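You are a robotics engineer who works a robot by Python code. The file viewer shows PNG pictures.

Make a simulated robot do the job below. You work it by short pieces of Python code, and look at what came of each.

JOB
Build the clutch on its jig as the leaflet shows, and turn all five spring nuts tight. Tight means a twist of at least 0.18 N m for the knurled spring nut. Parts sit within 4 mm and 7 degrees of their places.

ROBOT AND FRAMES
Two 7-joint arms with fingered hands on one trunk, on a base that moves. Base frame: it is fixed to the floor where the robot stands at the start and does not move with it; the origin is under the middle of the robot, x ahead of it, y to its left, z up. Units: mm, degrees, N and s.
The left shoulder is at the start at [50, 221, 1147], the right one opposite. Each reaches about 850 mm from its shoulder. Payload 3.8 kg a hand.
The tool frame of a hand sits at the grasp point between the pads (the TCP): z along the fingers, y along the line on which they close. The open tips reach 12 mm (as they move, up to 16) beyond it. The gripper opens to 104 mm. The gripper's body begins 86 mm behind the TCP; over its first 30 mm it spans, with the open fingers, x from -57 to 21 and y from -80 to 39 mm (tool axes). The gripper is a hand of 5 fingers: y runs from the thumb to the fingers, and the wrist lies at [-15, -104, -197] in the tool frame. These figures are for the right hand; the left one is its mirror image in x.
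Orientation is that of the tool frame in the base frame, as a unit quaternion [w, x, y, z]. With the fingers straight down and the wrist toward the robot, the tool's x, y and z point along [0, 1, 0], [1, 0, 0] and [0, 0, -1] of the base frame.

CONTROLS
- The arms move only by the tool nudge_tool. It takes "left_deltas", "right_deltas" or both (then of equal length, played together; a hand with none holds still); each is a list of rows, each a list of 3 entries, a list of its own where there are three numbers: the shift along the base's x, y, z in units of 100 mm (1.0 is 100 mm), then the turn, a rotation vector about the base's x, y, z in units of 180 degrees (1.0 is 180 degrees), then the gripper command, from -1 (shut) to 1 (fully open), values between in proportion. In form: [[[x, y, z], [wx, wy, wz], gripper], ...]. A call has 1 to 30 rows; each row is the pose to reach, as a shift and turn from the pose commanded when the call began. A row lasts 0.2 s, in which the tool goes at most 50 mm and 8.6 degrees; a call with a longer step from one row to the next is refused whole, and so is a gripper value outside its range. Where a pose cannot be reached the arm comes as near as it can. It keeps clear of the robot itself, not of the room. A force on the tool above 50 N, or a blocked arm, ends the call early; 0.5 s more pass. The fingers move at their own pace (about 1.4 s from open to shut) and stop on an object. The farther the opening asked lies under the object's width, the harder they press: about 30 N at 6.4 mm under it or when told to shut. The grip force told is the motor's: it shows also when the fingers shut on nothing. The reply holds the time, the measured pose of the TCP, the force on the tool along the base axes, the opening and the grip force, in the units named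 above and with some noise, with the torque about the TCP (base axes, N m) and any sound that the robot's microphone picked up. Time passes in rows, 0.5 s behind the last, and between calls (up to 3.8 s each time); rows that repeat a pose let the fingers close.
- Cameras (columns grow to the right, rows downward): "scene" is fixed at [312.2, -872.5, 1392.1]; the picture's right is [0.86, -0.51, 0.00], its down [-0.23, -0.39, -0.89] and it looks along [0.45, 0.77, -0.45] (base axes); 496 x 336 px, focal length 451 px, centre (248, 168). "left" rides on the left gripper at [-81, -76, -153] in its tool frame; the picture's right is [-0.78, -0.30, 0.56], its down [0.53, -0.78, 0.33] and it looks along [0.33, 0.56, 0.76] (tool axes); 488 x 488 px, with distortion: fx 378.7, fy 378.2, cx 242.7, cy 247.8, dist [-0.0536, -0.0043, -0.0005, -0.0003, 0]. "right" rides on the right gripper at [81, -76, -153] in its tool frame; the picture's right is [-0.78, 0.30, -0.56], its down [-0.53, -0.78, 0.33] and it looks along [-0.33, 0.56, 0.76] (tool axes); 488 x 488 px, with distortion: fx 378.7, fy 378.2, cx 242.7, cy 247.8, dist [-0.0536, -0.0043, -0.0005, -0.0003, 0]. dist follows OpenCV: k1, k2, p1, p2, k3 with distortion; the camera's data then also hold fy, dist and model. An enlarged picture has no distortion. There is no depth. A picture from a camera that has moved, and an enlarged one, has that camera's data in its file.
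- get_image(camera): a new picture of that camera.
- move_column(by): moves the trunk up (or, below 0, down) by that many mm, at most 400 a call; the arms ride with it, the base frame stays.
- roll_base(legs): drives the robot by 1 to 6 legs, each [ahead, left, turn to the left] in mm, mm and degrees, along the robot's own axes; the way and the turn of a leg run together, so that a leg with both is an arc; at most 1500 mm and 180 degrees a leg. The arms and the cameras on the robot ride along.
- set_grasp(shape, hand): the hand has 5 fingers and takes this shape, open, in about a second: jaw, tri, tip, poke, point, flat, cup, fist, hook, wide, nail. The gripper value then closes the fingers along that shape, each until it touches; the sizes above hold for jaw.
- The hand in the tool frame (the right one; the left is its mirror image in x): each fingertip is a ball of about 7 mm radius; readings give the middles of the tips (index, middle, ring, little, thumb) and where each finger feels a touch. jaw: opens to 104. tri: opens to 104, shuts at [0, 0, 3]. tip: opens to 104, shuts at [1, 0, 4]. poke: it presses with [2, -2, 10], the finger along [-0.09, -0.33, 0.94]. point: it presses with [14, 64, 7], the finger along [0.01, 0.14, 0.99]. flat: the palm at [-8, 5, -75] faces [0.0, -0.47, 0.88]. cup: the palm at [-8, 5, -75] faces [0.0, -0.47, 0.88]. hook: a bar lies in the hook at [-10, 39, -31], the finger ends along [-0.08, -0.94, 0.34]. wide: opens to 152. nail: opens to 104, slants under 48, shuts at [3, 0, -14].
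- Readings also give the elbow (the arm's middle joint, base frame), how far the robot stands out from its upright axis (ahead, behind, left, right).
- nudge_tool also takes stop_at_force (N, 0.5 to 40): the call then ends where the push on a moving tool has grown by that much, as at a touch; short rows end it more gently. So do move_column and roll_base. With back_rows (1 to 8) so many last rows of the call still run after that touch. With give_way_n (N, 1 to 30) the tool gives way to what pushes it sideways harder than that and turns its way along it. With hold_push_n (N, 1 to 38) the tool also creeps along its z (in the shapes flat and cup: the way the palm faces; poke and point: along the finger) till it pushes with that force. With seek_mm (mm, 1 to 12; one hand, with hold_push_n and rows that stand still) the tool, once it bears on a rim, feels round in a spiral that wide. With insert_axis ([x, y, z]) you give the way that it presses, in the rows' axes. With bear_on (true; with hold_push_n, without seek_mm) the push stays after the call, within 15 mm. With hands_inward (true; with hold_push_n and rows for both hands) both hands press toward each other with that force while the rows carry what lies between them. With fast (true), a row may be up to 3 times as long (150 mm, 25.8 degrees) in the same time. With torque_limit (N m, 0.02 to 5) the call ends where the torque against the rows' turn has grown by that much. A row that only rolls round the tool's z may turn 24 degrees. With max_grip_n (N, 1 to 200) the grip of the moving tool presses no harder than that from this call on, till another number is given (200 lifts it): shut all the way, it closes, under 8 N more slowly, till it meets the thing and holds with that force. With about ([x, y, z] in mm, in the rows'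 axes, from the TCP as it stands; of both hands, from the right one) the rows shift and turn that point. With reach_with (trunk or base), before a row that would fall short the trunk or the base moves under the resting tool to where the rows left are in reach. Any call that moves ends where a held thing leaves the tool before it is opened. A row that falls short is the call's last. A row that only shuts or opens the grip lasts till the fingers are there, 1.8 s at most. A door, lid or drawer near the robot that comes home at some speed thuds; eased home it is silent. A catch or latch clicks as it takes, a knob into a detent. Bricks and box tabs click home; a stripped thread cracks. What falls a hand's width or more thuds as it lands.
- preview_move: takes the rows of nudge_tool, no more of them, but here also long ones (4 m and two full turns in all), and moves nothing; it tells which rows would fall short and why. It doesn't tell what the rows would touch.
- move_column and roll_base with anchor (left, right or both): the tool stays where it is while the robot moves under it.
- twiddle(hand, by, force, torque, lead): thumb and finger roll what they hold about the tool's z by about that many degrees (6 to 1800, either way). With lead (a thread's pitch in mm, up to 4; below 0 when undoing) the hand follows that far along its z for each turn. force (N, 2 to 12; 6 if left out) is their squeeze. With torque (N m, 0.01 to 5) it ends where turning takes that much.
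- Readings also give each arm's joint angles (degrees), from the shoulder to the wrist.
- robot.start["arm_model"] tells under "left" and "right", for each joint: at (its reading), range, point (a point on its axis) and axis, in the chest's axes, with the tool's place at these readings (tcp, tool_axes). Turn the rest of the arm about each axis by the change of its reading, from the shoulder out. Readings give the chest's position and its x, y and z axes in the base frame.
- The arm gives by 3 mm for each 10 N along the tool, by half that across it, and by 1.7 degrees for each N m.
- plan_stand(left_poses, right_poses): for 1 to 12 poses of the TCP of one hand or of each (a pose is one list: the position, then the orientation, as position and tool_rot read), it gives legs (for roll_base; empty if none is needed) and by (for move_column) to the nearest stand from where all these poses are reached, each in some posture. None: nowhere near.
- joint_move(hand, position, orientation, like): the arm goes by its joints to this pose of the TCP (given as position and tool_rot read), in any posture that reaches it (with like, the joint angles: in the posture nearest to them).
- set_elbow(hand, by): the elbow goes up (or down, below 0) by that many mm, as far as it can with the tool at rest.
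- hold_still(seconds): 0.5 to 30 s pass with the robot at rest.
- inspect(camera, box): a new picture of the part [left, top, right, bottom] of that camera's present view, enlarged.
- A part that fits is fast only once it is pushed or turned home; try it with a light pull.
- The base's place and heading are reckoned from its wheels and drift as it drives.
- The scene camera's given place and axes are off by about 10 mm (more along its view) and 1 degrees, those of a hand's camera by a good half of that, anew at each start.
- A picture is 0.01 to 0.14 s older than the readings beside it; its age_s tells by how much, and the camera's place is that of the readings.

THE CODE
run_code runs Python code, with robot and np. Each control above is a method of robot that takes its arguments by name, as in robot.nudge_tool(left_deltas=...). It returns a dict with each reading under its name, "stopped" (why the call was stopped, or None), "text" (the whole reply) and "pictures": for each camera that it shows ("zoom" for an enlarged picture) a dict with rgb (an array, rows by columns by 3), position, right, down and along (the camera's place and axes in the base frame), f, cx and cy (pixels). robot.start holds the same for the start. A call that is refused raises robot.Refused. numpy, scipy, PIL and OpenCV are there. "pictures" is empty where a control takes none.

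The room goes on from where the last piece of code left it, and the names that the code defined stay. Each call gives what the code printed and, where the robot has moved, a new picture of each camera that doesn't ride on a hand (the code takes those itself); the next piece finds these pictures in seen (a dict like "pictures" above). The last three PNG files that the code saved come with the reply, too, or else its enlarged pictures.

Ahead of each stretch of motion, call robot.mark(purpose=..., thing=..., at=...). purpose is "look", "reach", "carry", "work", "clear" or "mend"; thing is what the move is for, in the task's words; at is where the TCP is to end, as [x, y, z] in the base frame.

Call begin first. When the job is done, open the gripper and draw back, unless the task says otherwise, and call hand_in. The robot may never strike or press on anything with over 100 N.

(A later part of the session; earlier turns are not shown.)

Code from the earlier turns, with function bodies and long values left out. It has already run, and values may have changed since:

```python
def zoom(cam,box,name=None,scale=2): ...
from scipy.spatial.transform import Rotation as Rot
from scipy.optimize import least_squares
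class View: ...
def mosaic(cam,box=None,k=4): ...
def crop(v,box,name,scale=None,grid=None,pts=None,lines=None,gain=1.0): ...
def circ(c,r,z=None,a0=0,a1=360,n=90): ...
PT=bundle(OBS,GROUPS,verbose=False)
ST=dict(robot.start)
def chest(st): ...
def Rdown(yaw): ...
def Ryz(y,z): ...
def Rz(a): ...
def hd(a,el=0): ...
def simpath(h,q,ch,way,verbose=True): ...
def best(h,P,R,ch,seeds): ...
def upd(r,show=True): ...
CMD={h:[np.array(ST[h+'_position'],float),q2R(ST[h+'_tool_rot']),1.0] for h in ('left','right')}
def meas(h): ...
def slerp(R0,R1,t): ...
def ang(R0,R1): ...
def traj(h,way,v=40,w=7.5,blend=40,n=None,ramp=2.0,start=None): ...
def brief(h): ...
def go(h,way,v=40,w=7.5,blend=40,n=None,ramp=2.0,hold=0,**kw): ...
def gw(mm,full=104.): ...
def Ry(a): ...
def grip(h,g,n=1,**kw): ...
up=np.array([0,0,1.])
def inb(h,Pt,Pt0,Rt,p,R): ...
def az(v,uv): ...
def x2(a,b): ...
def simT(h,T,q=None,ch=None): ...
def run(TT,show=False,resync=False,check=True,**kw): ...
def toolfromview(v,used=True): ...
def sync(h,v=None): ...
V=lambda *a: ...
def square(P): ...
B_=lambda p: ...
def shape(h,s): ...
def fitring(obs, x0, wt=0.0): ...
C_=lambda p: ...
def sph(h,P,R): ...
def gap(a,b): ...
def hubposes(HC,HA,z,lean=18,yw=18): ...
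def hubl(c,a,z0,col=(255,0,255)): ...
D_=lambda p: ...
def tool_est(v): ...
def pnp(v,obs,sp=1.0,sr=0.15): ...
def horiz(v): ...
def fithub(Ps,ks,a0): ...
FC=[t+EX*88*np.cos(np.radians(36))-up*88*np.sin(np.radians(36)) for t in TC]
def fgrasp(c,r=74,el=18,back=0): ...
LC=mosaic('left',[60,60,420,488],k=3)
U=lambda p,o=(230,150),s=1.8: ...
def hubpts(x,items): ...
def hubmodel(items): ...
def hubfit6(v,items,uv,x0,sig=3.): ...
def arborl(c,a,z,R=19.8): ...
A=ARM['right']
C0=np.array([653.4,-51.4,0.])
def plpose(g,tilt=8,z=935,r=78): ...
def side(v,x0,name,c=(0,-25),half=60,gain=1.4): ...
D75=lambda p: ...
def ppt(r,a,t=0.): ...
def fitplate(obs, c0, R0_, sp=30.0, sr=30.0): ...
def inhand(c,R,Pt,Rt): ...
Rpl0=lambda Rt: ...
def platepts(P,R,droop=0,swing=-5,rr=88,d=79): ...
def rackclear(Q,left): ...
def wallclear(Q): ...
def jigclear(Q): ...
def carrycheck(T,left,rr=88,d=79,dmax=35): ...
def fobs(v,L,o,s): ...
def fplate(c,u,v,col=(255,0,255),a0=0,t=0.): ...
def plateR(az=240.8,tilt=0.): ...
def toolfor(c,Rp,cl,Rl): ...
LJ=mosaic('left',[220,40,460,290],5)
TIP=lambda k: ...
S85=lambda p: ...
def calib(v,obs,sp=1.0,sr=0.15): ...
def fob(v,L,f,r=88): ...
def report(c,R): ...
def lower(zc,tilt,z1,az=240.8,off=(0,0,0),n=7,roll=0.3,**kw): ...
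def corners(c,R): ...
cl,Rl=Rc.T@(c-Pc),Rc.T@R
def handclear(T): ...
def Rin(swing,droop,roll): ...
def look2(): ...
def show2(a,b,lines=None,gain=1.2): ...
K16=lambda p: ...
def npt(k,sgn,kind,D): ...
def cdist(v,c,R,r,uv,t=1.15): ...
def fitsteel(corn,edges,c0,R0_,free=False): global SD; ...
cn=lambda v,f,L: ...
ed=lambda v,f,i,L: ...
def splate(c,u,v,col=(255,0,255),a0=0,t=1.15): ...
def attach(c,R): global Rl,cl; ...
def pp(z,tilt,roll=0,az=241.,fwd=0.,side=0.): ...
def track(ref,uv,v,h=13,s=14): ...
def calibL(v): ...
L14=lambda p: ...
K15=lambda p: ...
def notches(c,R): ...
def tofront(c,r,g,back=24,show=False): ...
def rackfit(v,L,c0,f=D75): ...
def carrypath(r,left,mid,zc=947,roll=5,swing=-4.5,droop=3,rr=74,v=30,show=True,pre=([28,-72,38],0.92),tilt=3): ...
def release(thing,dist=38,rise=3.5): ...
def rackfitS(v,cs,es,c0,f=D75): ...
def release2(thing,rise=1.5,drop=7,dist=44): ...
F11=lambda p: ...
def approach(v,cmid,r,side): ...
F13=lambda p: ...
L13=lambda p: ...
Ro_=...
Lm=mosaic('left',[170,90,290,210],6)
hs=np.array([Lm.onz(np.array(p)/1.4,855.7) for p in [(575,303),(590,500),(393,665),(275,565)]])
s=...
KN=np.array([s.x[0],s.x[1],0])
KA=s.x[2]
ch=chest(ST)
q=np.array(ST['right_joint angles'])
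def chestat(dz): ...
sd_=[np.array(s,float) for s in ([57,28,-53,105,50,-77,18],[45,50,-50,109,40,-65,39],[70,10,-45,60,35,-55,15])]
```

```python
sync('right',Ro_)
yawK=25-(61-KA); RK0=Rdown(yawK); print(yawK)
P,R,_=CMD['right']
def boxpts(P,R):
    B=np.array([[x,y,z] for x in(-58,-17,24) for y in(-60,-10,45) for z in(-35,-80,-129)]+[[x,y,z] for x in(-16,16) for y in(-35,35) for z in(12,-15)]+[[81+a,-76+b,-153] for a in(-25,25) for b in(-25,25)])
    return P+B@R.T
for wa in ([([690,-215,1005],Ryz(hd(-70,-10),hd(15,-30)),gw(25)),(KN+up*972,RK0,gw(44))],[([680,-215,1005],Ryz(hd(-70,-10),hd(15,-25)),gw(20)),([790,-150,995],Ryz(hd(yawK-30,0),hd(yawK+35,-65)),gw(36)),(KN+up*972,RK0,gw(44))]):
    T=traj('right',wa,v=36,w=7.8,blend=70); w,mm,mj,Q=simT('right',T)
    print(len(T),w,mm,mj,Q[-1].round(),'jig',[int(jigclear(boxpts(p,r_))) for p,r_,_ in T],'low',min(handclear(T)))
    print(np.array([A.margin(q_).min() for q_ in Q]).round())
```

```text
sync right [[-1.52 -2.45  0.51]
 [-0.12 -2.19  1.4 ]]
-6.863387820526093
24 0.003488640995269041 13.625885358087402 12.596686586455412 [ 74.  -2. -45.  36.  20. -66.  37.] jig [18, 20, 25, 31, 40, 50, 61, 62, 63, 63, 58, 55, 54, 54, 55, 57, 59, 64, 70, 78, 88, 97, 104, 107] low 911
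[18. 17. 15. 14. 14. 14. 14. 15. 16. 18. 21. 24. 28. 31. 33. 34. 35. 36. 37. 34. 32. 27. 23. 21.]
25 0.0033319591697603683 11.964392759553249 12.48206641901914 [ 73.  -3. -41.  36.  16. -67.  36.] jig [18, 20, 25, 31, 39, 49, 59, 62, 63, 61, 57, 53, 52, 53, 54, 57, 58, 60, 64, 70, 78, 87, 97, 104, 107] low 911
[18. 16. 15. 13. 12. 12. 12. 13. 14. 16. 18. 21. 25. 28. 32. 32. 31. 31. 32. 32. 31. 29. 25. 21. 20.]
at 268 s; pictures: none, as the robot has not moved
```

```python
robot.mark(purpose='reach',thing='red pressure plate',at=[float(KN[0]),float(KN[1]),874.])
T=traj('right',[([690,-215,1005],Ryz(hd(-70,-10),hd(15,-30)),gw(25)),(KN+up*972,RK0,gw(44))],v=36,w=7.8,blend=70)
r=run({'right':T})
if not r['stopped']:
    r=robot.move_column(by=-55,anchor='left'); upd(r,False); print(r['stopped'],ST['chest position'],ST['chest axes'])
    CMD['right'][0],CMD['right'][1]=meas('right'); brief('left');brief('right'); print(ST['right_fingertips'])
    Rp1=mosaic('right',[60,120,420,480],3)
    sync('right',Rp1)
    def redl(c,a,z,col=(0,255,255)):
        c=np.array([c[0],c[1],0.]); return [(circ(c,74,z),col),(circ(c,13,z+20.7),col)]+[(circ(c+hd(a+72*k)*38,6.5,z,n=20),col) for k in range(5)]
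    crop(Rp1,[0,0,Rp1.img.shape[1],Rp1.img.shape[0]],'a.png',0.9,gain=1.2,lines=redl(KN,KA,855.7))
```

```text
right t=273.2 P [ 873.6 -105.2  972.2] cmd [ 875.47 -105.82  972.  ] dang 0.2 F [-0.2, 0.0, 0.3] M [0.0, -0.02, -0.02] w 41.4 gf 0.0 q [75, 0, -52, 37, 26, -66, 40]
None [161.7, -50.3, 1178.1] [[0.9937, 0.0029, -0.1122], [-0.0029, 1.0, -0.0001], [0.1122, 0.0004, 0.9937]]
left t=274.8 P [ 588.   121.3 1051.5] cmd [ 590.  120. 1052.] dang 0.4 F [0.2, -0.3, 0.3] M [-0.03, 0.02, 0.01] w 60.0 gf 0.1 q [64, 68, -41, 127, 86, -75, 9]
right t=274.8 P [ 874.4 -104.9  917.9] cmd [ 874.4 -104.9  917.9] dang 0.0 F [0.5, 0.1, 0.0] M [-0.01, -0.01, 0.0] w 41.4 gf 0.0 q [69, -3, -32, 47, 7, -72, 34]
[[8.6, 28.2, 4.5], [-7.9, 28.5, 3.9], [-25.2, -6.7, -54.9], [-36.9, -8.0, -61.4], [-0.4, -29.0, 2.4]]
sync right [[ 0.    0.    0.  ]
 [ 0.59 -1.78 -0.33]]
at 275 s; pictures: scene, a.png
```

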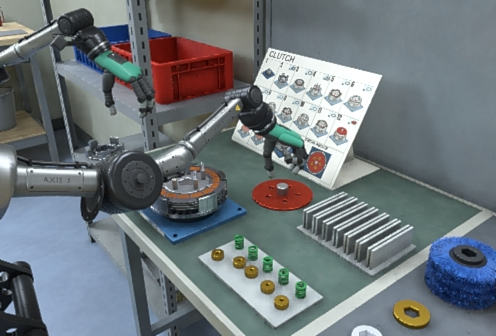

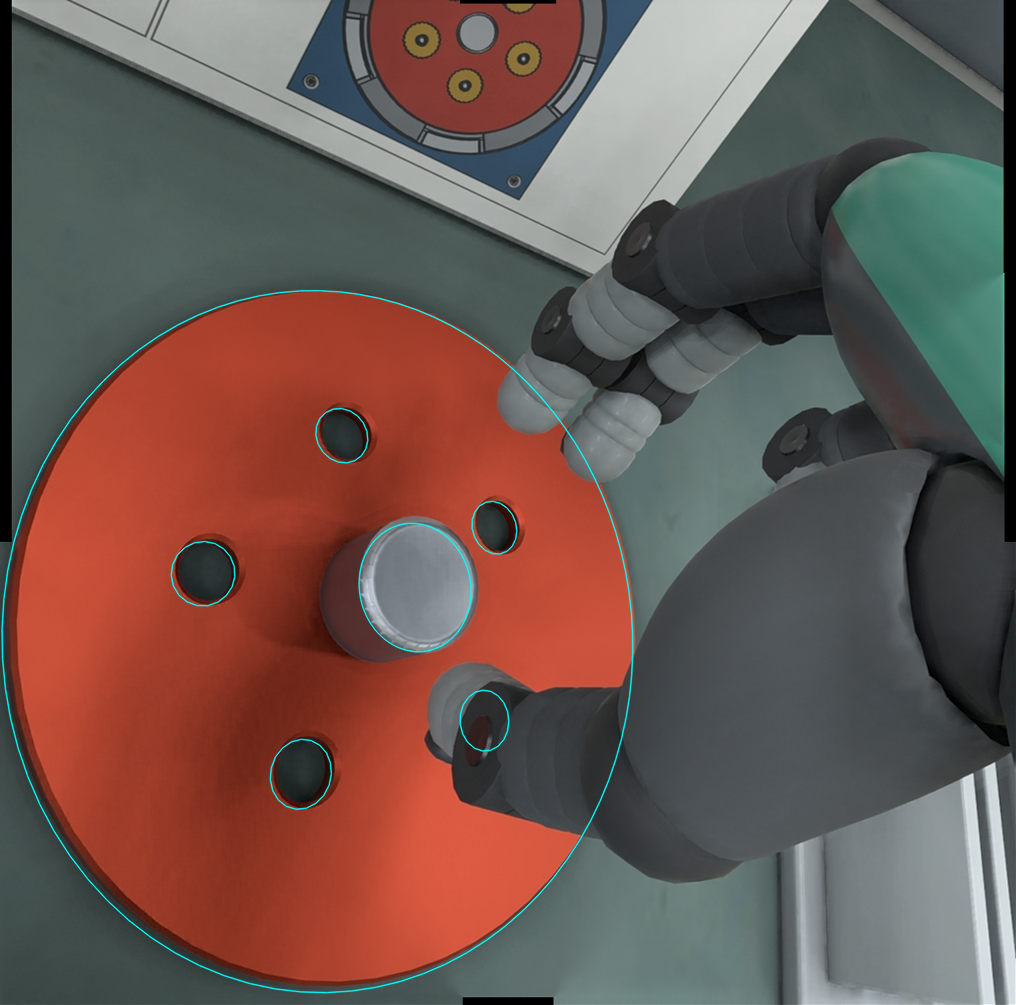

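```python
hs=np.array([Rp1.onz(C_(p),855.7) for p in [(497,525),(346,433),(207,570),(306,770)]]); print(hs.round(1))
s=least_squares(lambda x:(x[:2]+np.array([hd(x[2]+72*k)[:2] for k in (-1,0,1,2)])*x[3]-hs[:,:2]).ravel(),[877,-104,28,38]); print(s.x,np.abs(s.fun).max())
kn=Rp1.onz(C_((420,583)),876.4); print(kn)
Pt,Rt=tool_est(Rp1); Pc,Rc,_=CMD['right']
G0=np.array([(s.x[0]+kn[0])/2,(s.x[1]+kn[1])/2,873.])+RK0[:,1]*1.5; G=G0-(Pt-Pc)*0.7; print(G0,G)
r=go('right',[(G+up*14,RK0,None),(G,RK0,None)],v=14,blend=4,stop_at_force=5)
if not r['stopped']:
    w=mosaic('right',[150,250,270,370],4); err=(tool_est(w)[0]+meas('right')[0])/2-G0; print('error on arrival',err.round(1))
    G=G-err*0.6
    r=run({'right':[(G,RK0,-1)]*3},max_grip_n=16); print(ST['right_fingertips'])
    Rp2=mosaic('right',[60,120,420,480],3)
    crop(Rp2,[0,0,Rp2.img.shape[1],Rp2.img.shape[0]],'a.png',0.9,gain=1.2)
```

```text
[[ 904.1 -132.3  855.7]
 [ 909.6  -88.2  855.7]
 [ 869.   -69.1  855.7]
 [ 838.6 -102.1  855.7]]
[ 876.31 -106.54   29.14   38.01] 0.18211342119900564
[ 876.28 -106.45  876.4 ]
[ 877.78 -106.67  873.  ] [ 877.58 -106.05  873.12]
right t=277.1 P [ 879.1 -105.7  871.1] cmd [ 877.58 -106.05  873.12] dang 0.2 F [-1.2, -0.4, -0.1] M [0.01, 0.03, -0.01] w 41.4 gf 0.1 q [69, -2, -41, 40, 13, -65, 38]
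error on arrival [ 0.6  1.8 -1.8]
  > right_mean force: [-0.42, 0.03, -0.18]
  > right_touch: [[5.9, 9.7, 4.4], [-6.2, 8.4, 5.0], -, -, [0.7, -16.7, 3.6]]
right t=278.2 P [ 878.8 -107.   873.8] cmd [ 877.21 -107.13  874.22] dang 0.3 F [1.7, -0.4, 0.7] M [0.0, -0.03, 0.01] w 23.1 gf 2.4 q [70, -1, -44, 41, 16, -65, 39]
[[8.7, 16.5, 4.0], [-8.4, 13.8, 5.8], [-25.2, -6.7, -54.9], [-36.9, -8.0, -61.4], [0.4, -23.7, 2.6]]
at 278 s; pictures: scene, a.png
```

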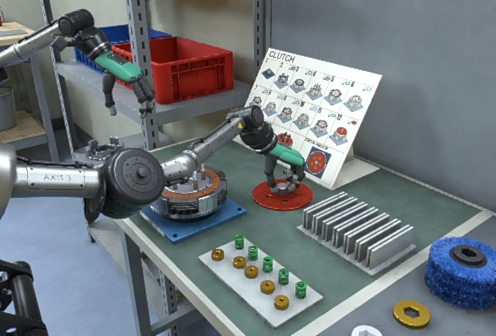

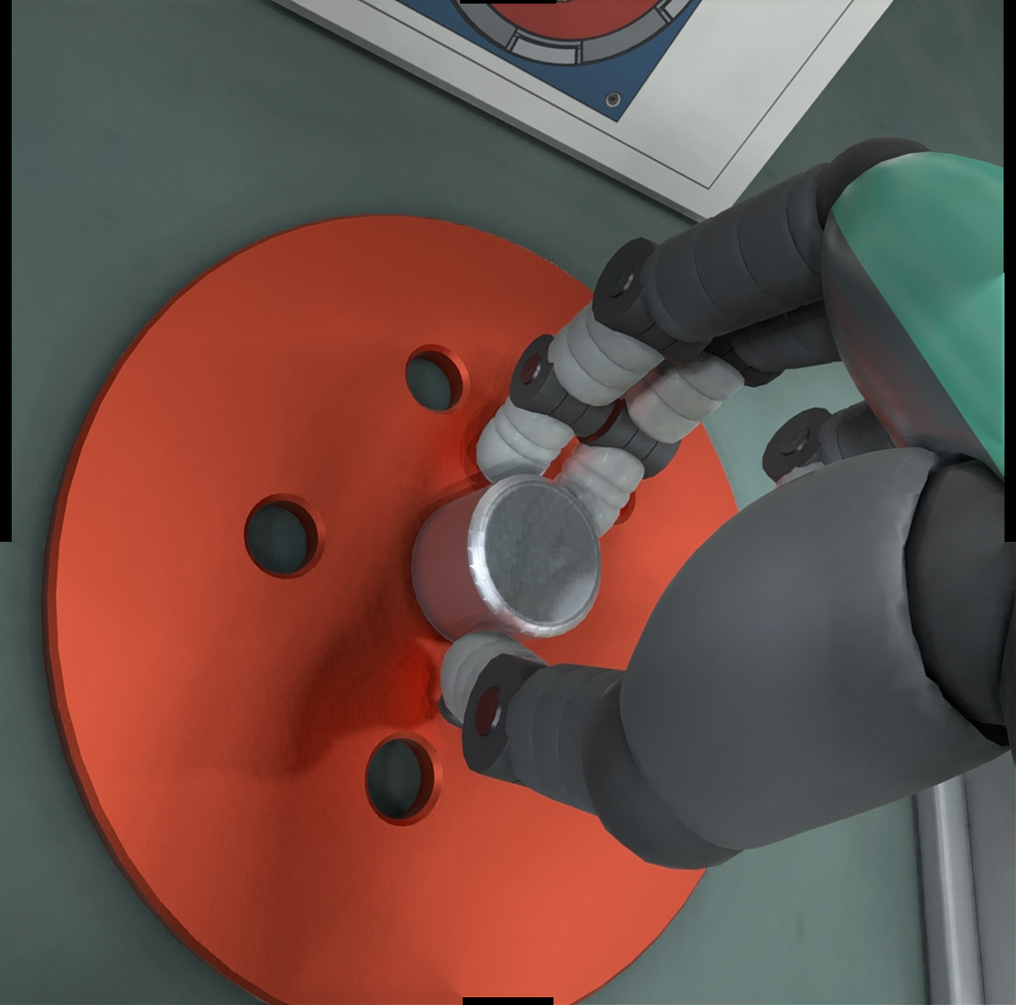

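```python
r=grip('right',-1,n=2); print(ST['right_fingertips'])
if ST['right_grasp_force']>12:
    robot.mark(purpose='carry',thing='red pressure plate',at=[655.,-51.,950.])
    P=CMD['right'][0].copy()
    r=go('right',[(P+up*16,None,None)],n=4,hold=2); print(ST['right_fingertips'])
Rp3=mosaic('right',[60,120,420,480],3)
crop(Rp3,[0,0,Rp3.img.shape[1],Rp3.img.shape[0]],'a.png',0.9,gain=1.2)
```

```text
> right_mean force: [1.03, -0.25, -0.02]
  > right_touch: [[7.0, 9.6, 4.0], [-6.8, 8.9, 4.2], -, -, [-0.2, -16.3, 2.1]]
right t=279.1 P [ 878.3 -106.6  873.4] cmd [ 877.21 -107.13  874.22] dang 0.3 F [0.6, 0.6, -0.3] M [0.0, -0.01, 0.01] w 21.6 gf 11.4 q [70, -1, -44, 41, 16, -65, 39]
[[9.0, 15.1, 3.2], [-8.9, 12.5, 3.9], [-24.5, -6.5, -61.1], [-35.6, -8.5, -67.1], [0.4, -20.6, 2.2]]
at 279 s; pictures: scene, a.png
```

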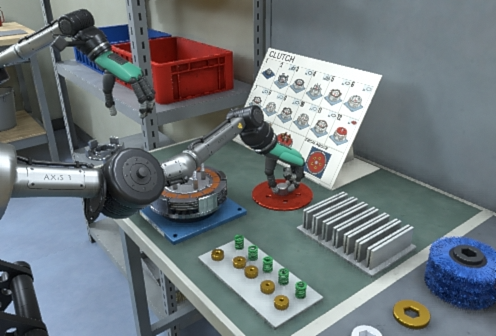

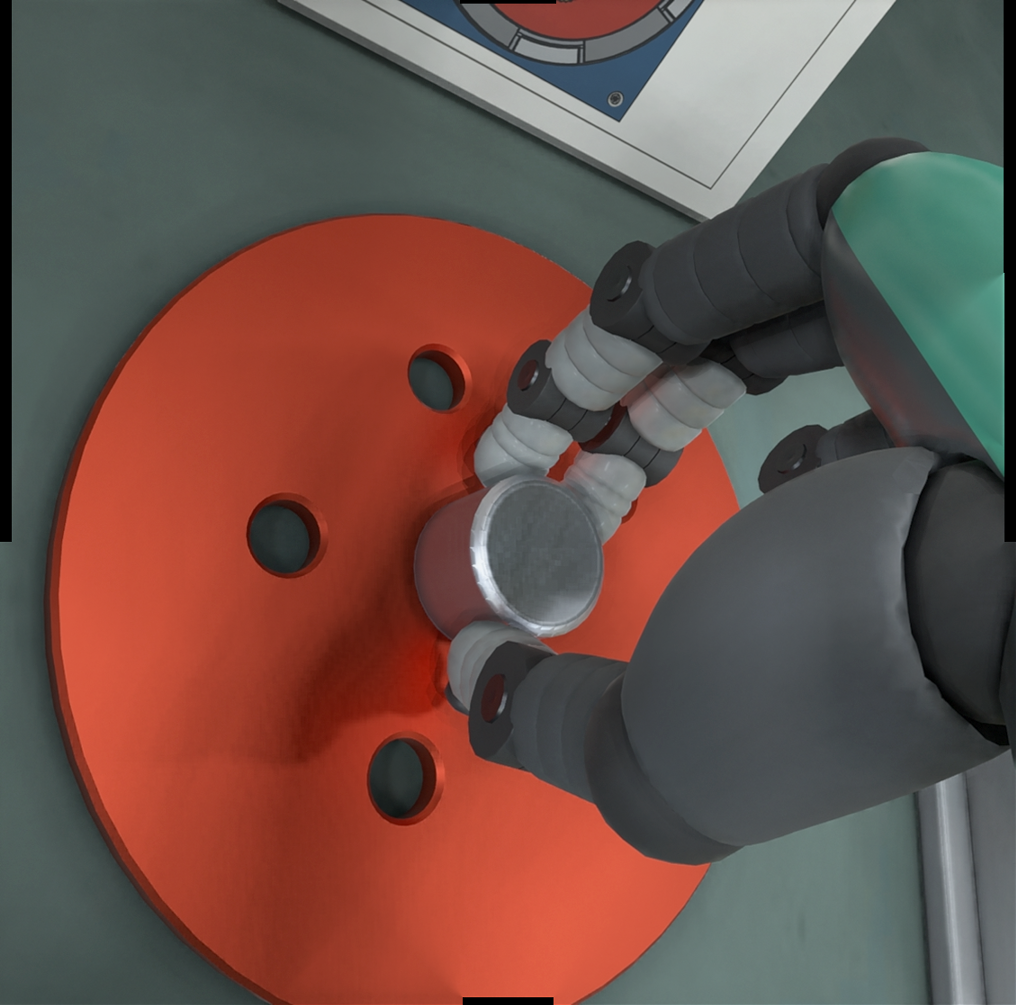

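```python
robot.mark(purpose='carry',thing='red pressure plate',at=[655.,-51.,950.])
P=CMD['right'][0].copy()
r=go('right',[(P+up*16,None,None)],n=5,ramp=3,hold=2); print(ST['right_fingertips'])
Rp4=mosaic('right',[60,120,420,480],3)
crop(Rp4,[0,0,Rp4.img.shape[1],Rp4.img.shape[0]],'a.png',0.9,gain=1.2)
```

```text
> right_mean force: [-0.28, 0.24, -3.83]
  > right_touch: [[6.6, 10.0, 3.5], [-6.5, 8.5, 4.3], -, -, [1.4, -15.9, 2.6]]
right t=280.6 P [ 878.6 -108.3  888.4] cmd [ 877.21 -107.13  890.22] dang 0.1 F [0.2, -0.3, -4.1] M [0.01, -0.01, 0.01] w 19.0 gf 15.9 q [71, 0, -43, 43, 16, -67, 38]
[[9.0, 15.1, 3.2], [-8.0, 12.7, 3.8], [-25.4, -5.2, -65.5], [-36.4, -6.1, -70.9], [0.5, -21.2, 3.3]]
at 281 s; pictures: scene, a.png
```

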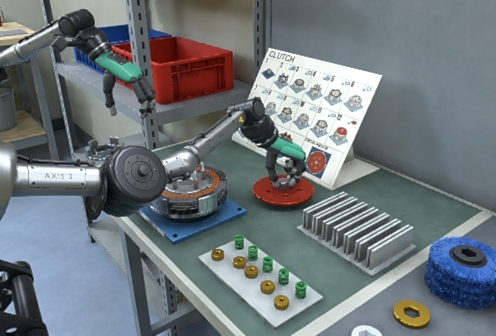

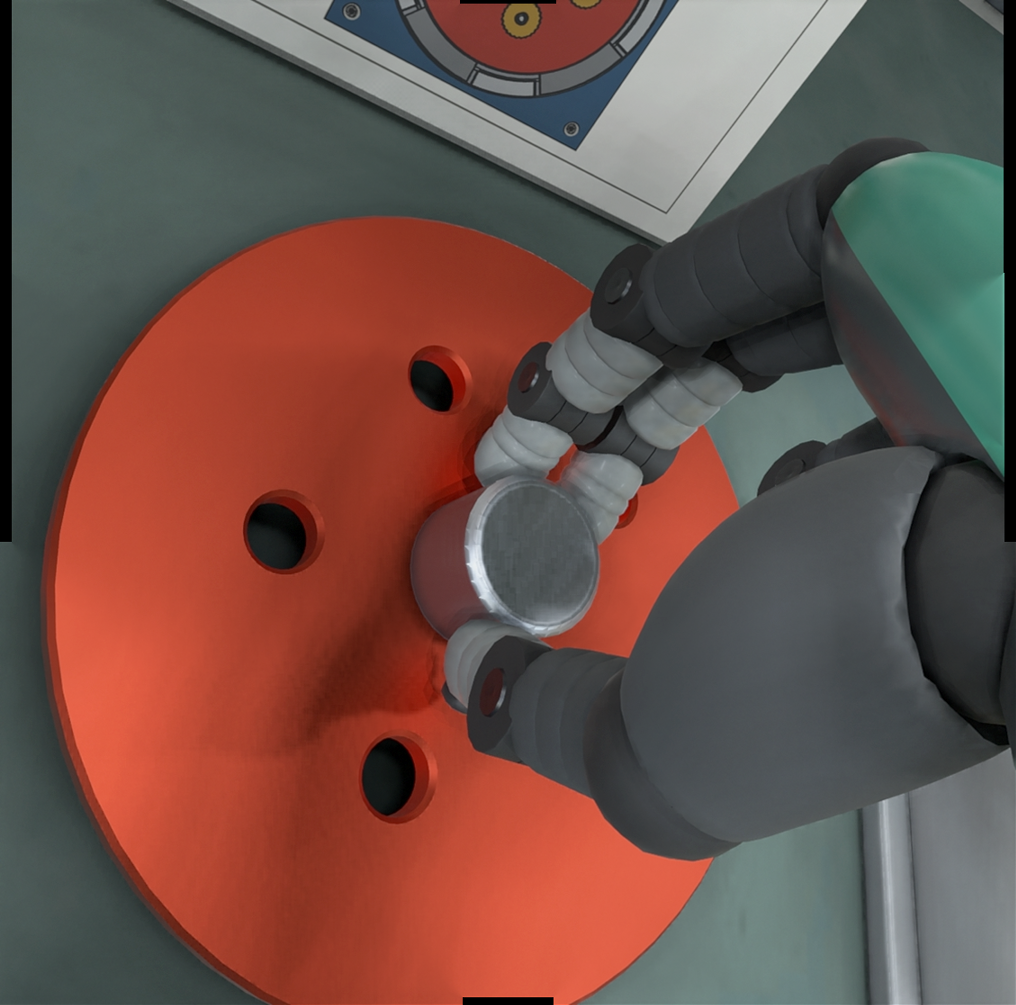

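```python
def redfit(v,items,x0,f,sig=2.):
    RR=lambda x:Rot.from_rotvec(np.radians([x[4],x[5],0])).as_matrix()@Rz(x[3])
    M=np.array([up*20.7 if k=='knob' else hd(72*k)*38 for k,p in items]); uv=np.array([f(p) for k,p in items])
    s=least_squares(lambda x:np.r_[(v.proj(x[:3]+M@RR(x).T)-uv).ravel(),x[4:6]/sig],x0); return s.x,RR(s.x),np.abs(s.fun).max()
x,Rr,e=redfit(Rp4,[(0,(441,379)),(1,(284,531)),(2,(398,777)),('knob',(540,553))],[876,-106,871,29,0,0],C_); print(x,e)
Pt,Rt=tool_est(Rp4); redP,redR=Rt.T@(x[:3]-Pt),Rt.T@Rr; print(redP)
Rg=Rz(61)@redR.T; Pg=C0+up*931.1-Rg@redP; print(Pg,ang(Rg,Rdown(25)))
P,R,_=CMD['right']
T=traj('right',[([P[0]-25,P[1]+5,1005],slerp(R,Rg,0.25),None),(Pg+up*66,Rg,None),(Pg+up*47,Rg,None)],v=26,w=5,blend=[50,18])
print(len(T),simT('right',T)[:3],[int(jigclear(circ(p+r_@redP-up*5.7,74))) for p,r_,_ in T]); print(np.array([t[0] for t in T]).round())
```

```text
[ 875.98 -106.83  871.08   27.49   -0.31    0.2 ] 0.34133710013759355
[ 1.02 -1.61 15.98]
[655.31 -51.7  947.08] 1.5470139014684625
15 (np.float64(0.0017701928190850598), np.float64(22.359332715190135), np.float64(7.533111723276903)) [63, 59, 54, 50, 51, 53, 46, 25, 19, 20, 21, 22, 32, 34, 33]
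[[ 876. -107.  896.]
 [ 872. -106.  914.]
 [ 867. -105.  939.]
 [ 861. -104.  963.]
 [ 850. -101.  985.]
 [ 832.  -97. 1000.]
 [ 809.  -91. 1007.]
 [ 785.  -85. 1008.]
 [ 761.  -79. 1009.]
 [ 737.  -73. 1010.]
 [ 713.  -66. 1011.]
 [ 689.  -60. 1012.]
 [ 665.  -54. 1013.]
 [ 655.  -52. 1000.]
 [ 655.  -52.  994.]]
at 281 s; pictures: none, as the robot has not moved
```

```python
robot.mark(purpose='carry',thing='red pressure plate',at=[float(a) for a in Pg])
r=run({'right':T+[T[-1]]}); print(ST['right_fingertips'])
Rp5=mosaic('right',[40,100,420,488],3)
crop(Rp5,[0,0,Rp5.img.shape[1],Rp5.img.shape[0]],'b.png',0.85,gain=1.2)
Ln=mosaic('left',[200,10,460,290],4)
crop(Ln,[0,0,Ln.img.shape[1],Ln.img.shape[0]],'a.png',0.95,gain=1.2)
```

```text
> right_touch: [[6.3, 11.1, 3.5], [-6.5, 8.5, 4.1], -, -, [0.4, -15.7, 2.7]]
right t=284.3 P [655.  -52.  991.6] cmd [655.31 -51.7  994.08] dang 0.1 F [0.1, 0.9, -4.3] M [-0.01, -0.04, 0.01] w 18.7 gf 16.4 q [56, 19, -43, 112, 36, -96, 30]
[[9.5, 15.5, 4.6], [-8.0, 12.7, 3.8], [-25.4, -5.2, -65.5], [-36.4, -6.1, -70.9], [-1.4, -21.2, 2.6]]
at 284 s; pictures: scene, b.png, a.png
```

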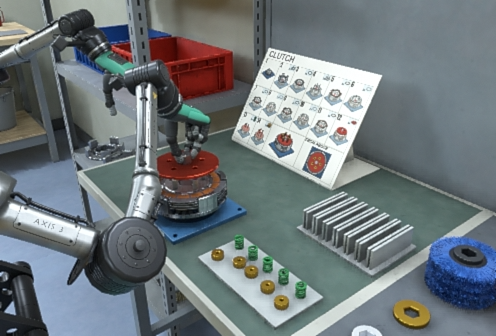

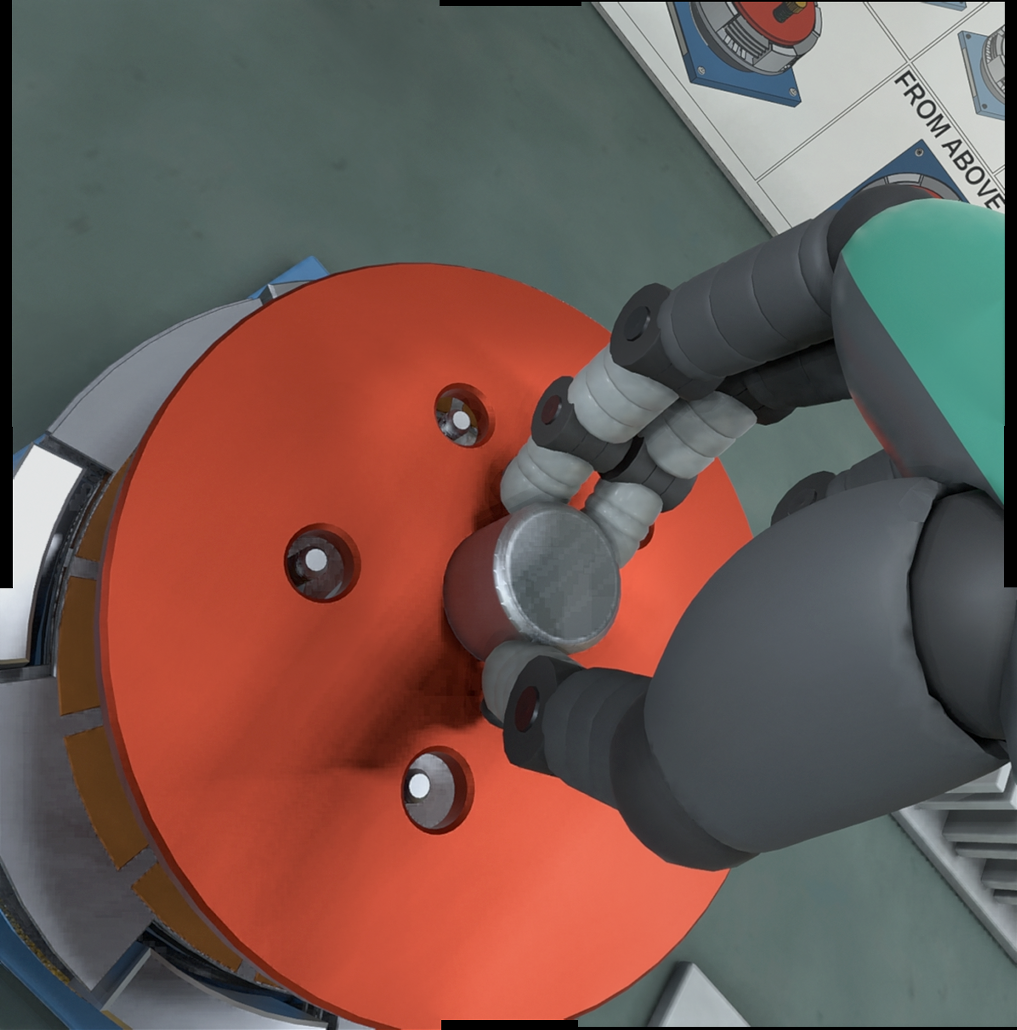

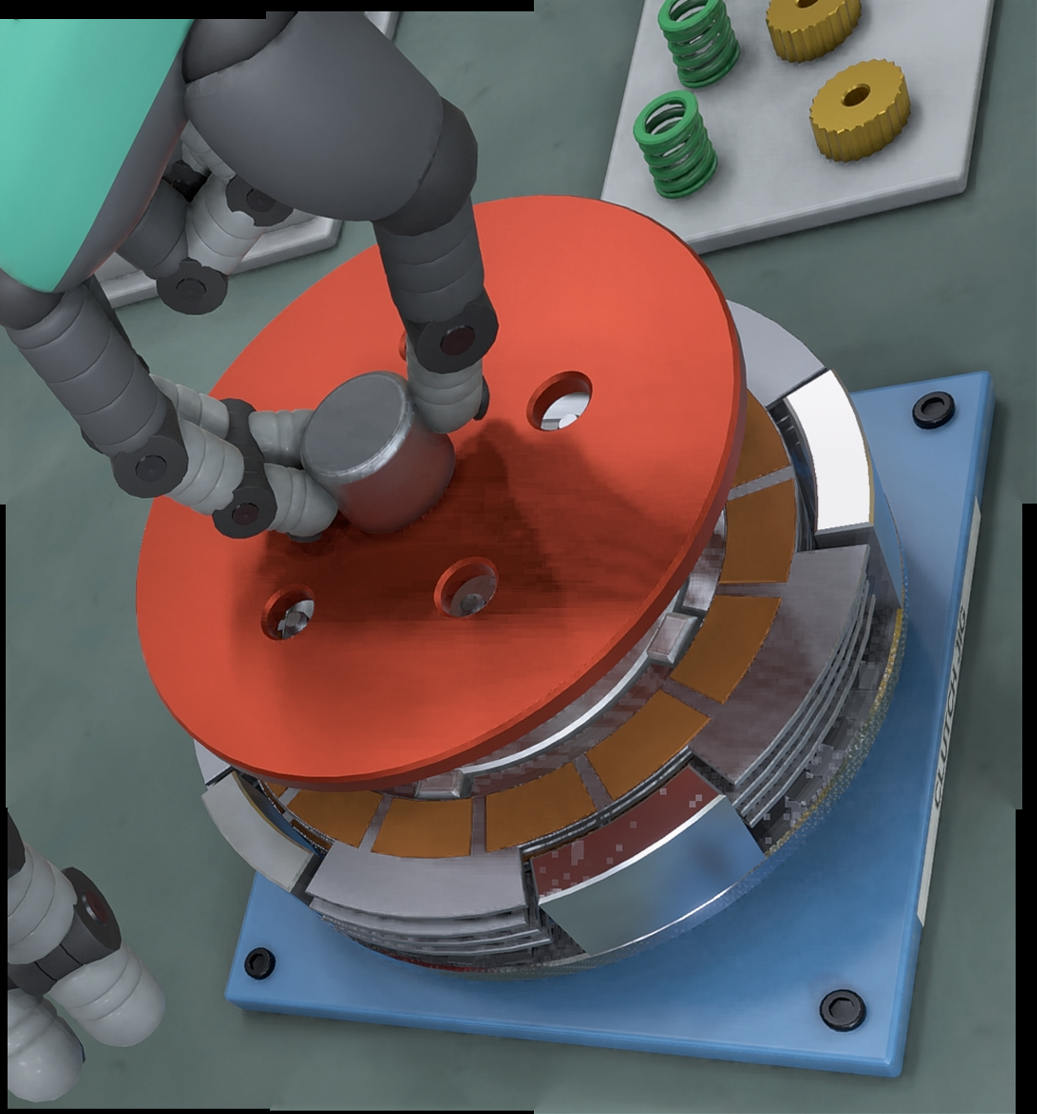

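```python
calib(Rp5,[(TIP(k),S85(p)) for k,p in [(0,(461,420)),(1,(316,559)),(2,(419,786))]])
x,Rr,e=redfit(Rp5,[(0,(464,415)),(1,(322,562)),(2,(438,789)),('knob',(567,577))],[653,-51,976,61,0,0],S85); print(x-[*C0,61,0,0],e); print(tool_est(Rp5)[0])
```

```text
cam [ 0.23 -0.98 -1.41 -0.07  0.02  0.07] [0.01 0.19 0.14]
[ -0.82   0.14 972.61   1.98   0.47   1.8 ] 2.31572106810529
[654.25 -51.63 989.78]
at 284 s; pictures: none, as the robot has not moved
```

```python
S95=lambda p:np.array(p,float)/0.95
# the screws as the calibrated left views placed them
SCR={k:LJ.onz(S85(p),863.1) for k,p in [('jC',(953,317)),('jD',(852,988)),('jA',(201,936))]}
calib(Ln,[(SCR['jC'],S95((934,408))),(SCR['jD'],S95((842,1010))),(SCR['jA'],S95((260,962)))])
def redfit2(obs,x0,sig=3.):
    RR=lambda x:Rot.from_rotvec(np.radians([x[4],x[5],0])).as_matrix()@Rz(x[3])
    def f(x): return np.concatenate([(v.proj(x[:3]+RR(x)@(up*20.7 if k=='knob' else hd(72*k)*38))-uv)*np.linalg.norm(x[:3]-v.pos0)/v.f/0.3 for v,k,uv in obs]+[x[4:6]/sig])
    s=least_squares(f,x0); return s.x,RR(s.x),np.abs(s.fun).max()*0.3
obs=[(Rp5,k,S85(p)) for k,p in [(0,(464,415)),(1,(322,562)),(2,(438,789)),('knob',(567,577))]]+[(Ln,k,S95(p)) for k,p in [(0,(288,613)),(1,(466,587)),(2,(560,401)),('knob',(351,424))]]
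x,Rr,e=redfit2(obs,[653,-51,974,61,0,0]); print(x-[*C0,61,0,0],e)
attach(x[:3],Rr)
if np.hypot(*(x[:2]-C0[:2]))<2.5 and abs(x[3]-61)<3:
    a=toolfor(C0+up*(x[2]-1),Rz(61),cl,Rl); b=toolfor(C0+up*930,Rz(61),cl,Rl)
    r=go('right',[(*a,None),(*b,None)],v=5,w=1.5,blend=1,n=12,stop_at_force=6); print(ST['right_fingertips'])
    Rp6=mosaic('right',[40,100,420,488],3)
    crop(Rp6,[0,0,Rp6.img.shape[1],Rp6.img.shape[0]],'b.png',0.85,gain=1.2)
    Lo=mosaic('left',[200,10,460,290],4)
    crop(Lo,[0,0,Lo.img.shape[1],Lo.img.shape[0]],'a.png',0.95,gain=1.2)
```

```text
cam [ 0.14 -0.5  -0.99 -0.11  0.01  0.12] [0.11 0.11 0.11]
[ -0.02   0.11 971.84   1.9   -0.42   1.4 ] 0.9955483180368382
  > right_touch: [[8.9, 10.7, 4.6], [-5.6, 10.8, 3.8], -, -, [0.2, -15.5, 2.5]]
  > stopped in row 12 (right hand): the force on the tool changed by as much as was asked; the commanded pose now lies on the row's line, as far along as the tool got
STOPPED: stopped in row 12 (right hand): the force on the tool changed by as much as was asked; the commanded pose now lies on the row's line, as far along as the tool got
right t=287.5 P [656.1 -52.  952.8] cmd [656.1 -52.  952.8] dang 0.0 F [2.6, 1.3, -2.2] M [-0.04, 0.13, 0.06] w 18.7 gf 15.9 q [51, 21, -46, 112, 31, -91, 32]
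[[9.5, 15.5, 4.6], [-9.2, 13.2, 4.1], [-25.4, -5.2, -65.5], [-36.4, -6.1, -70.9], [0.3, -19.9, 2.0]]
at 288 s; pictures: scene, b.png, a.png
```

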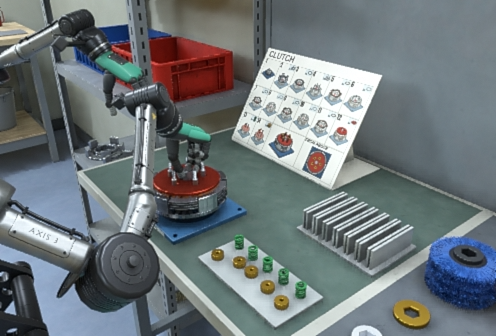

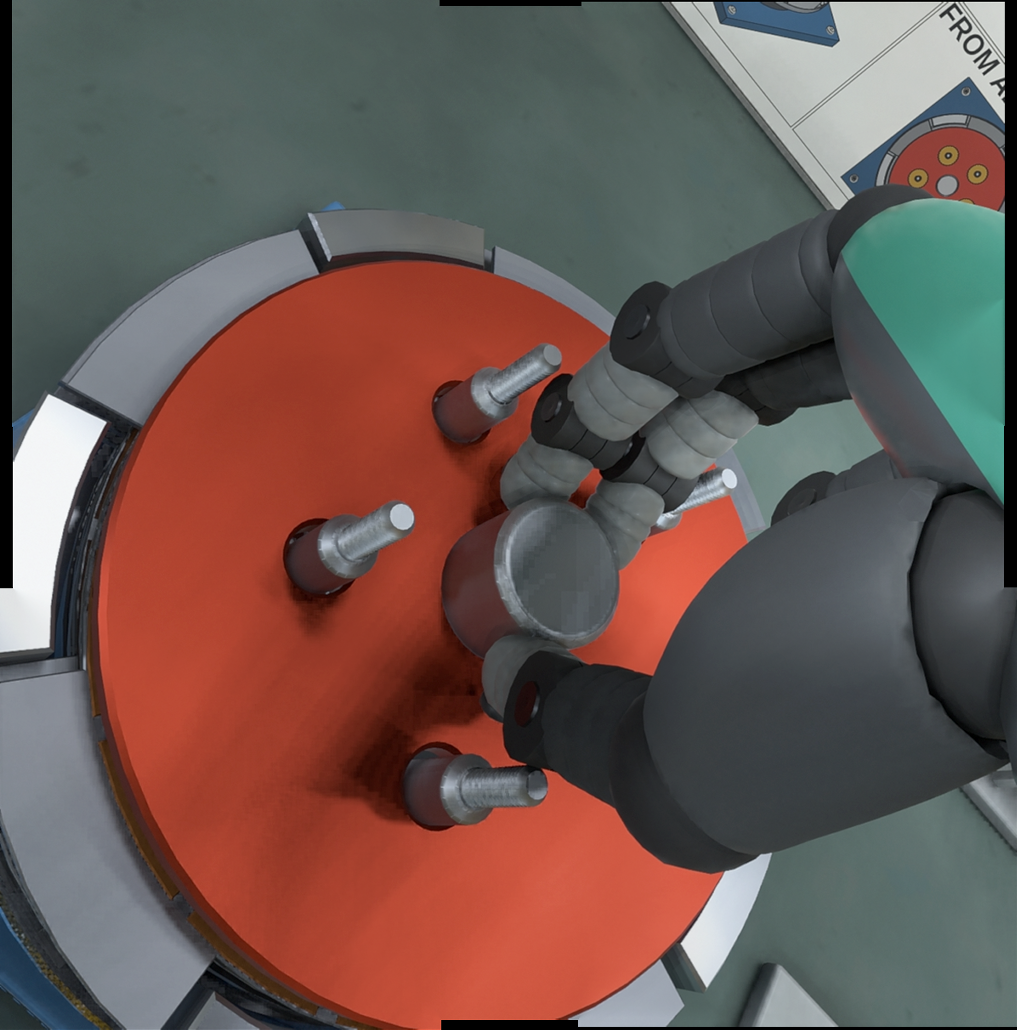

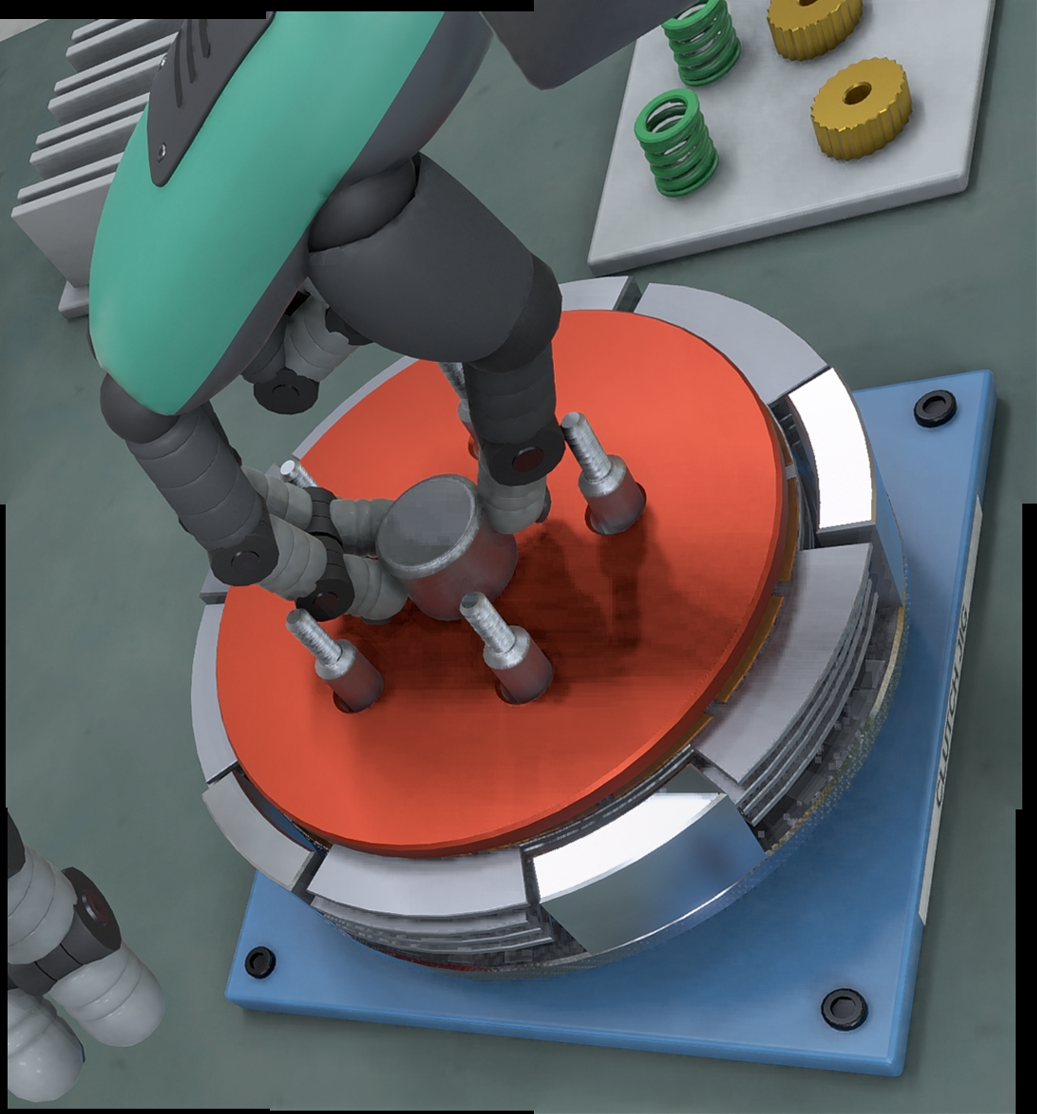

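```python
P,R,_=CMD['right']; g28=gw(29)
robot.mark(purpose='clear',thing='red pressure plate',at=[float(P[0]),float(P[1]),995.])
r=run({'right':[(P+R[:,1]*1.0,R,g28),(P+R[:,1]*2.2+up*1,R,g28)]},max_grip_n=200); print(ST['right_fingertips'],r.get('right_touch'))
if ST['right_grasp_force']<2:
    RS65=Rdown(65); P=CMD['right'][0].copy()
    S0=PT['s0']*[1,1,0]
    robot.mark(purpose='reach',thing='spring',at=[float(S0[0]),float(S0[1]),875.])
    T=traj('right',[(P+up*46,R,None),(S0+[-3,40,985],slerp(R,RS65,0.85),gw(31)),(S0+up*945,RS65,None),(S0+up*912,RS65,None)],v=30,w=7,blend=[18,45,15])
    print(len(T),simT('right',T)[:3],[int(jigclear(boxpts(p,r_))) for p,r_,_ in T])
    r=run({'right':T+[T[-1]]}); print(ST['right_fingertips'])
    Rs1=mosaic('right',None,3)
    crop(Rs1,[0,0,Rs1.img.shape[1],Rs1.img.shape[0]],'b.png',0.72,gain=1.2)
    Lp=mosaic('left',[200,0,460,290],4)
    crop(Lp,[0,0,Lp.img.shape[1],Lp.img.shape[0]],'a.png',0.95,gain=1.2)
```

```text
> right_touch: [-, [-14.4, 23.0, 1.9], -, -, [3.2, -41.5, -16.7]]
right t=289.0 P [659.6 -51.2 953.4] cmd [658.1  -51.08 953.83] dang 0.0 F [6.1, 2.7, -2.9] M [-0.03, 0.19, 0.02] w 28.7 gf 0.1 q [51, 21, -46, 112, 31, -91, 32]
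[[10.7, 19.8, 4.2], [-8.5, 18.0, 3.8], [-25.4, -5.2, -65.5], [-36.4, -6.1, -70.9], [-0.8, -23.4, 1.1]] [None, [-14.4, 23.0, 1.9], None, None, [3.2, -41.5, -16.7]]
12 (np.float64(0.0018658338766416429), np.float64(21.711094064335455), np.float64(10.51854749024338)) [0, 0, 17, 15, 14, 28, 47, 47, 51, 62, 57, 54]
right t=291.7 P [ 678.1 -239.9  911.6] cmd [ 678.01 -241.42  912.  ] dang 0.8 F [0.2, 0.2, 0.6] M [0.0, 0.02, -0.01] w 30.7 gf 0.0 q [41, 41, -24, 98, 75, -82, -36]
[[9.5, 22.1, 4.0], [-9.3, 22.3, 3.2], [-25.2, -6.5, -54.4], [-36.5, -8.1, -61.8], [0.9, -22.9, 3.0]]
at 292 s; pictures: scene, b.png, a.png
```

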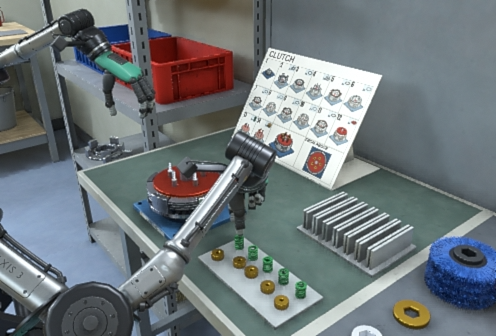

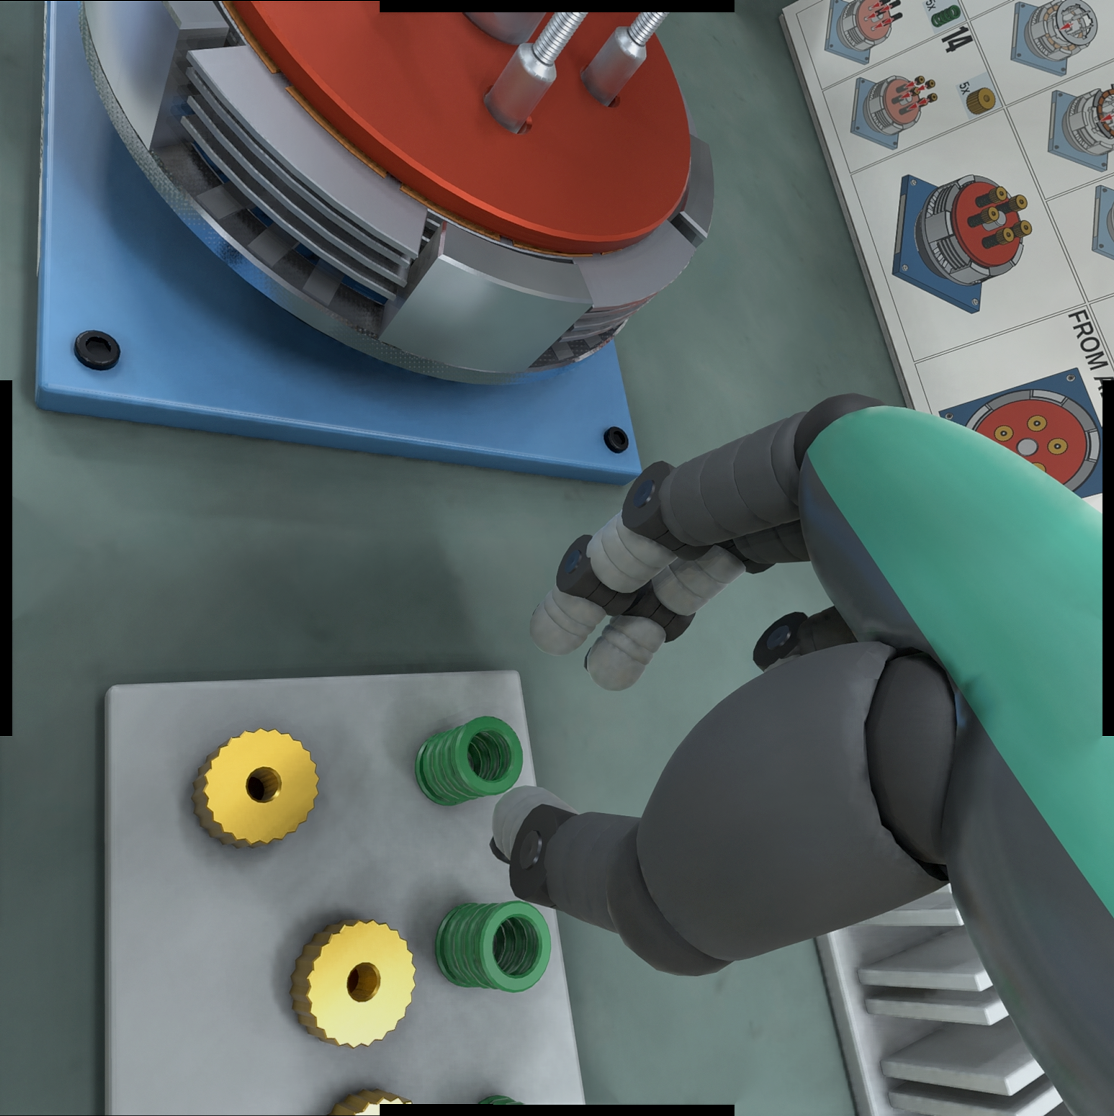

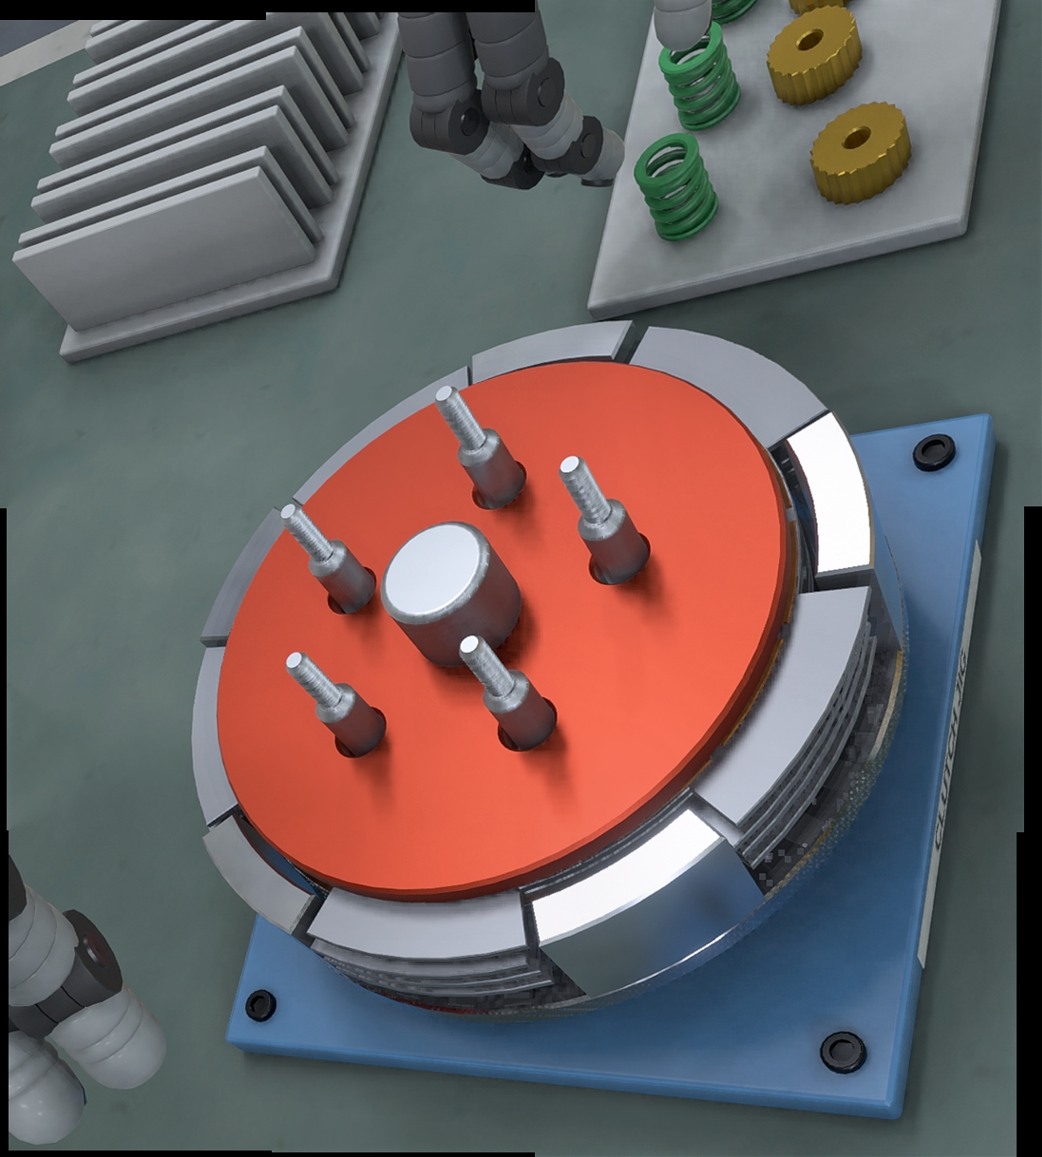

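```python
import inspect as _i
crop(Rs1,None,'a.png') if False else None
print(Rs1.__dict__.keys())
```

```text
dict_keys(['img', 'f', 'cx', 'cy', 'pos0', 'R0', 'cam', 'state'])
at 292 s; pictures: none, as the robot has not moved
```

```python
Rs1=mosaic('right',None,3)
print(Rs1.img.shape, tool_est(Rs1))
L=[]
for k in range(5):
    c=PT['s%d'%k]; L.append((circ(c,10.5,879.7),(255,0,0)))
    c=PT['n%d'%k]; L.append((circ(c,14,868.4),(0,255,0)))
print(crop(Rs1,[0,0,Rs1.img.shape[1],Rs1.img.shape[0]],'a.png',lines=L))
Lp=mosaic('left',None,3)
print(crop(Lp,[0,0,Lp.img.shape[1],Lp.img.shape[0]],'b.png'))
```

```text
(1551, 1548, 3) (array([ 677.48, -240.52,  912.34]), array([[-0.9 ,  0.43,  0.01],
       [ 0.43,  0.9 ,  0.01],
       [-0.01,  0.01, -1.  ]]))
(0, 0, 0.6447453255963894)
(0, 0, 0.6447453255963894)
at 292 s; pictures: a.png, b.png
```

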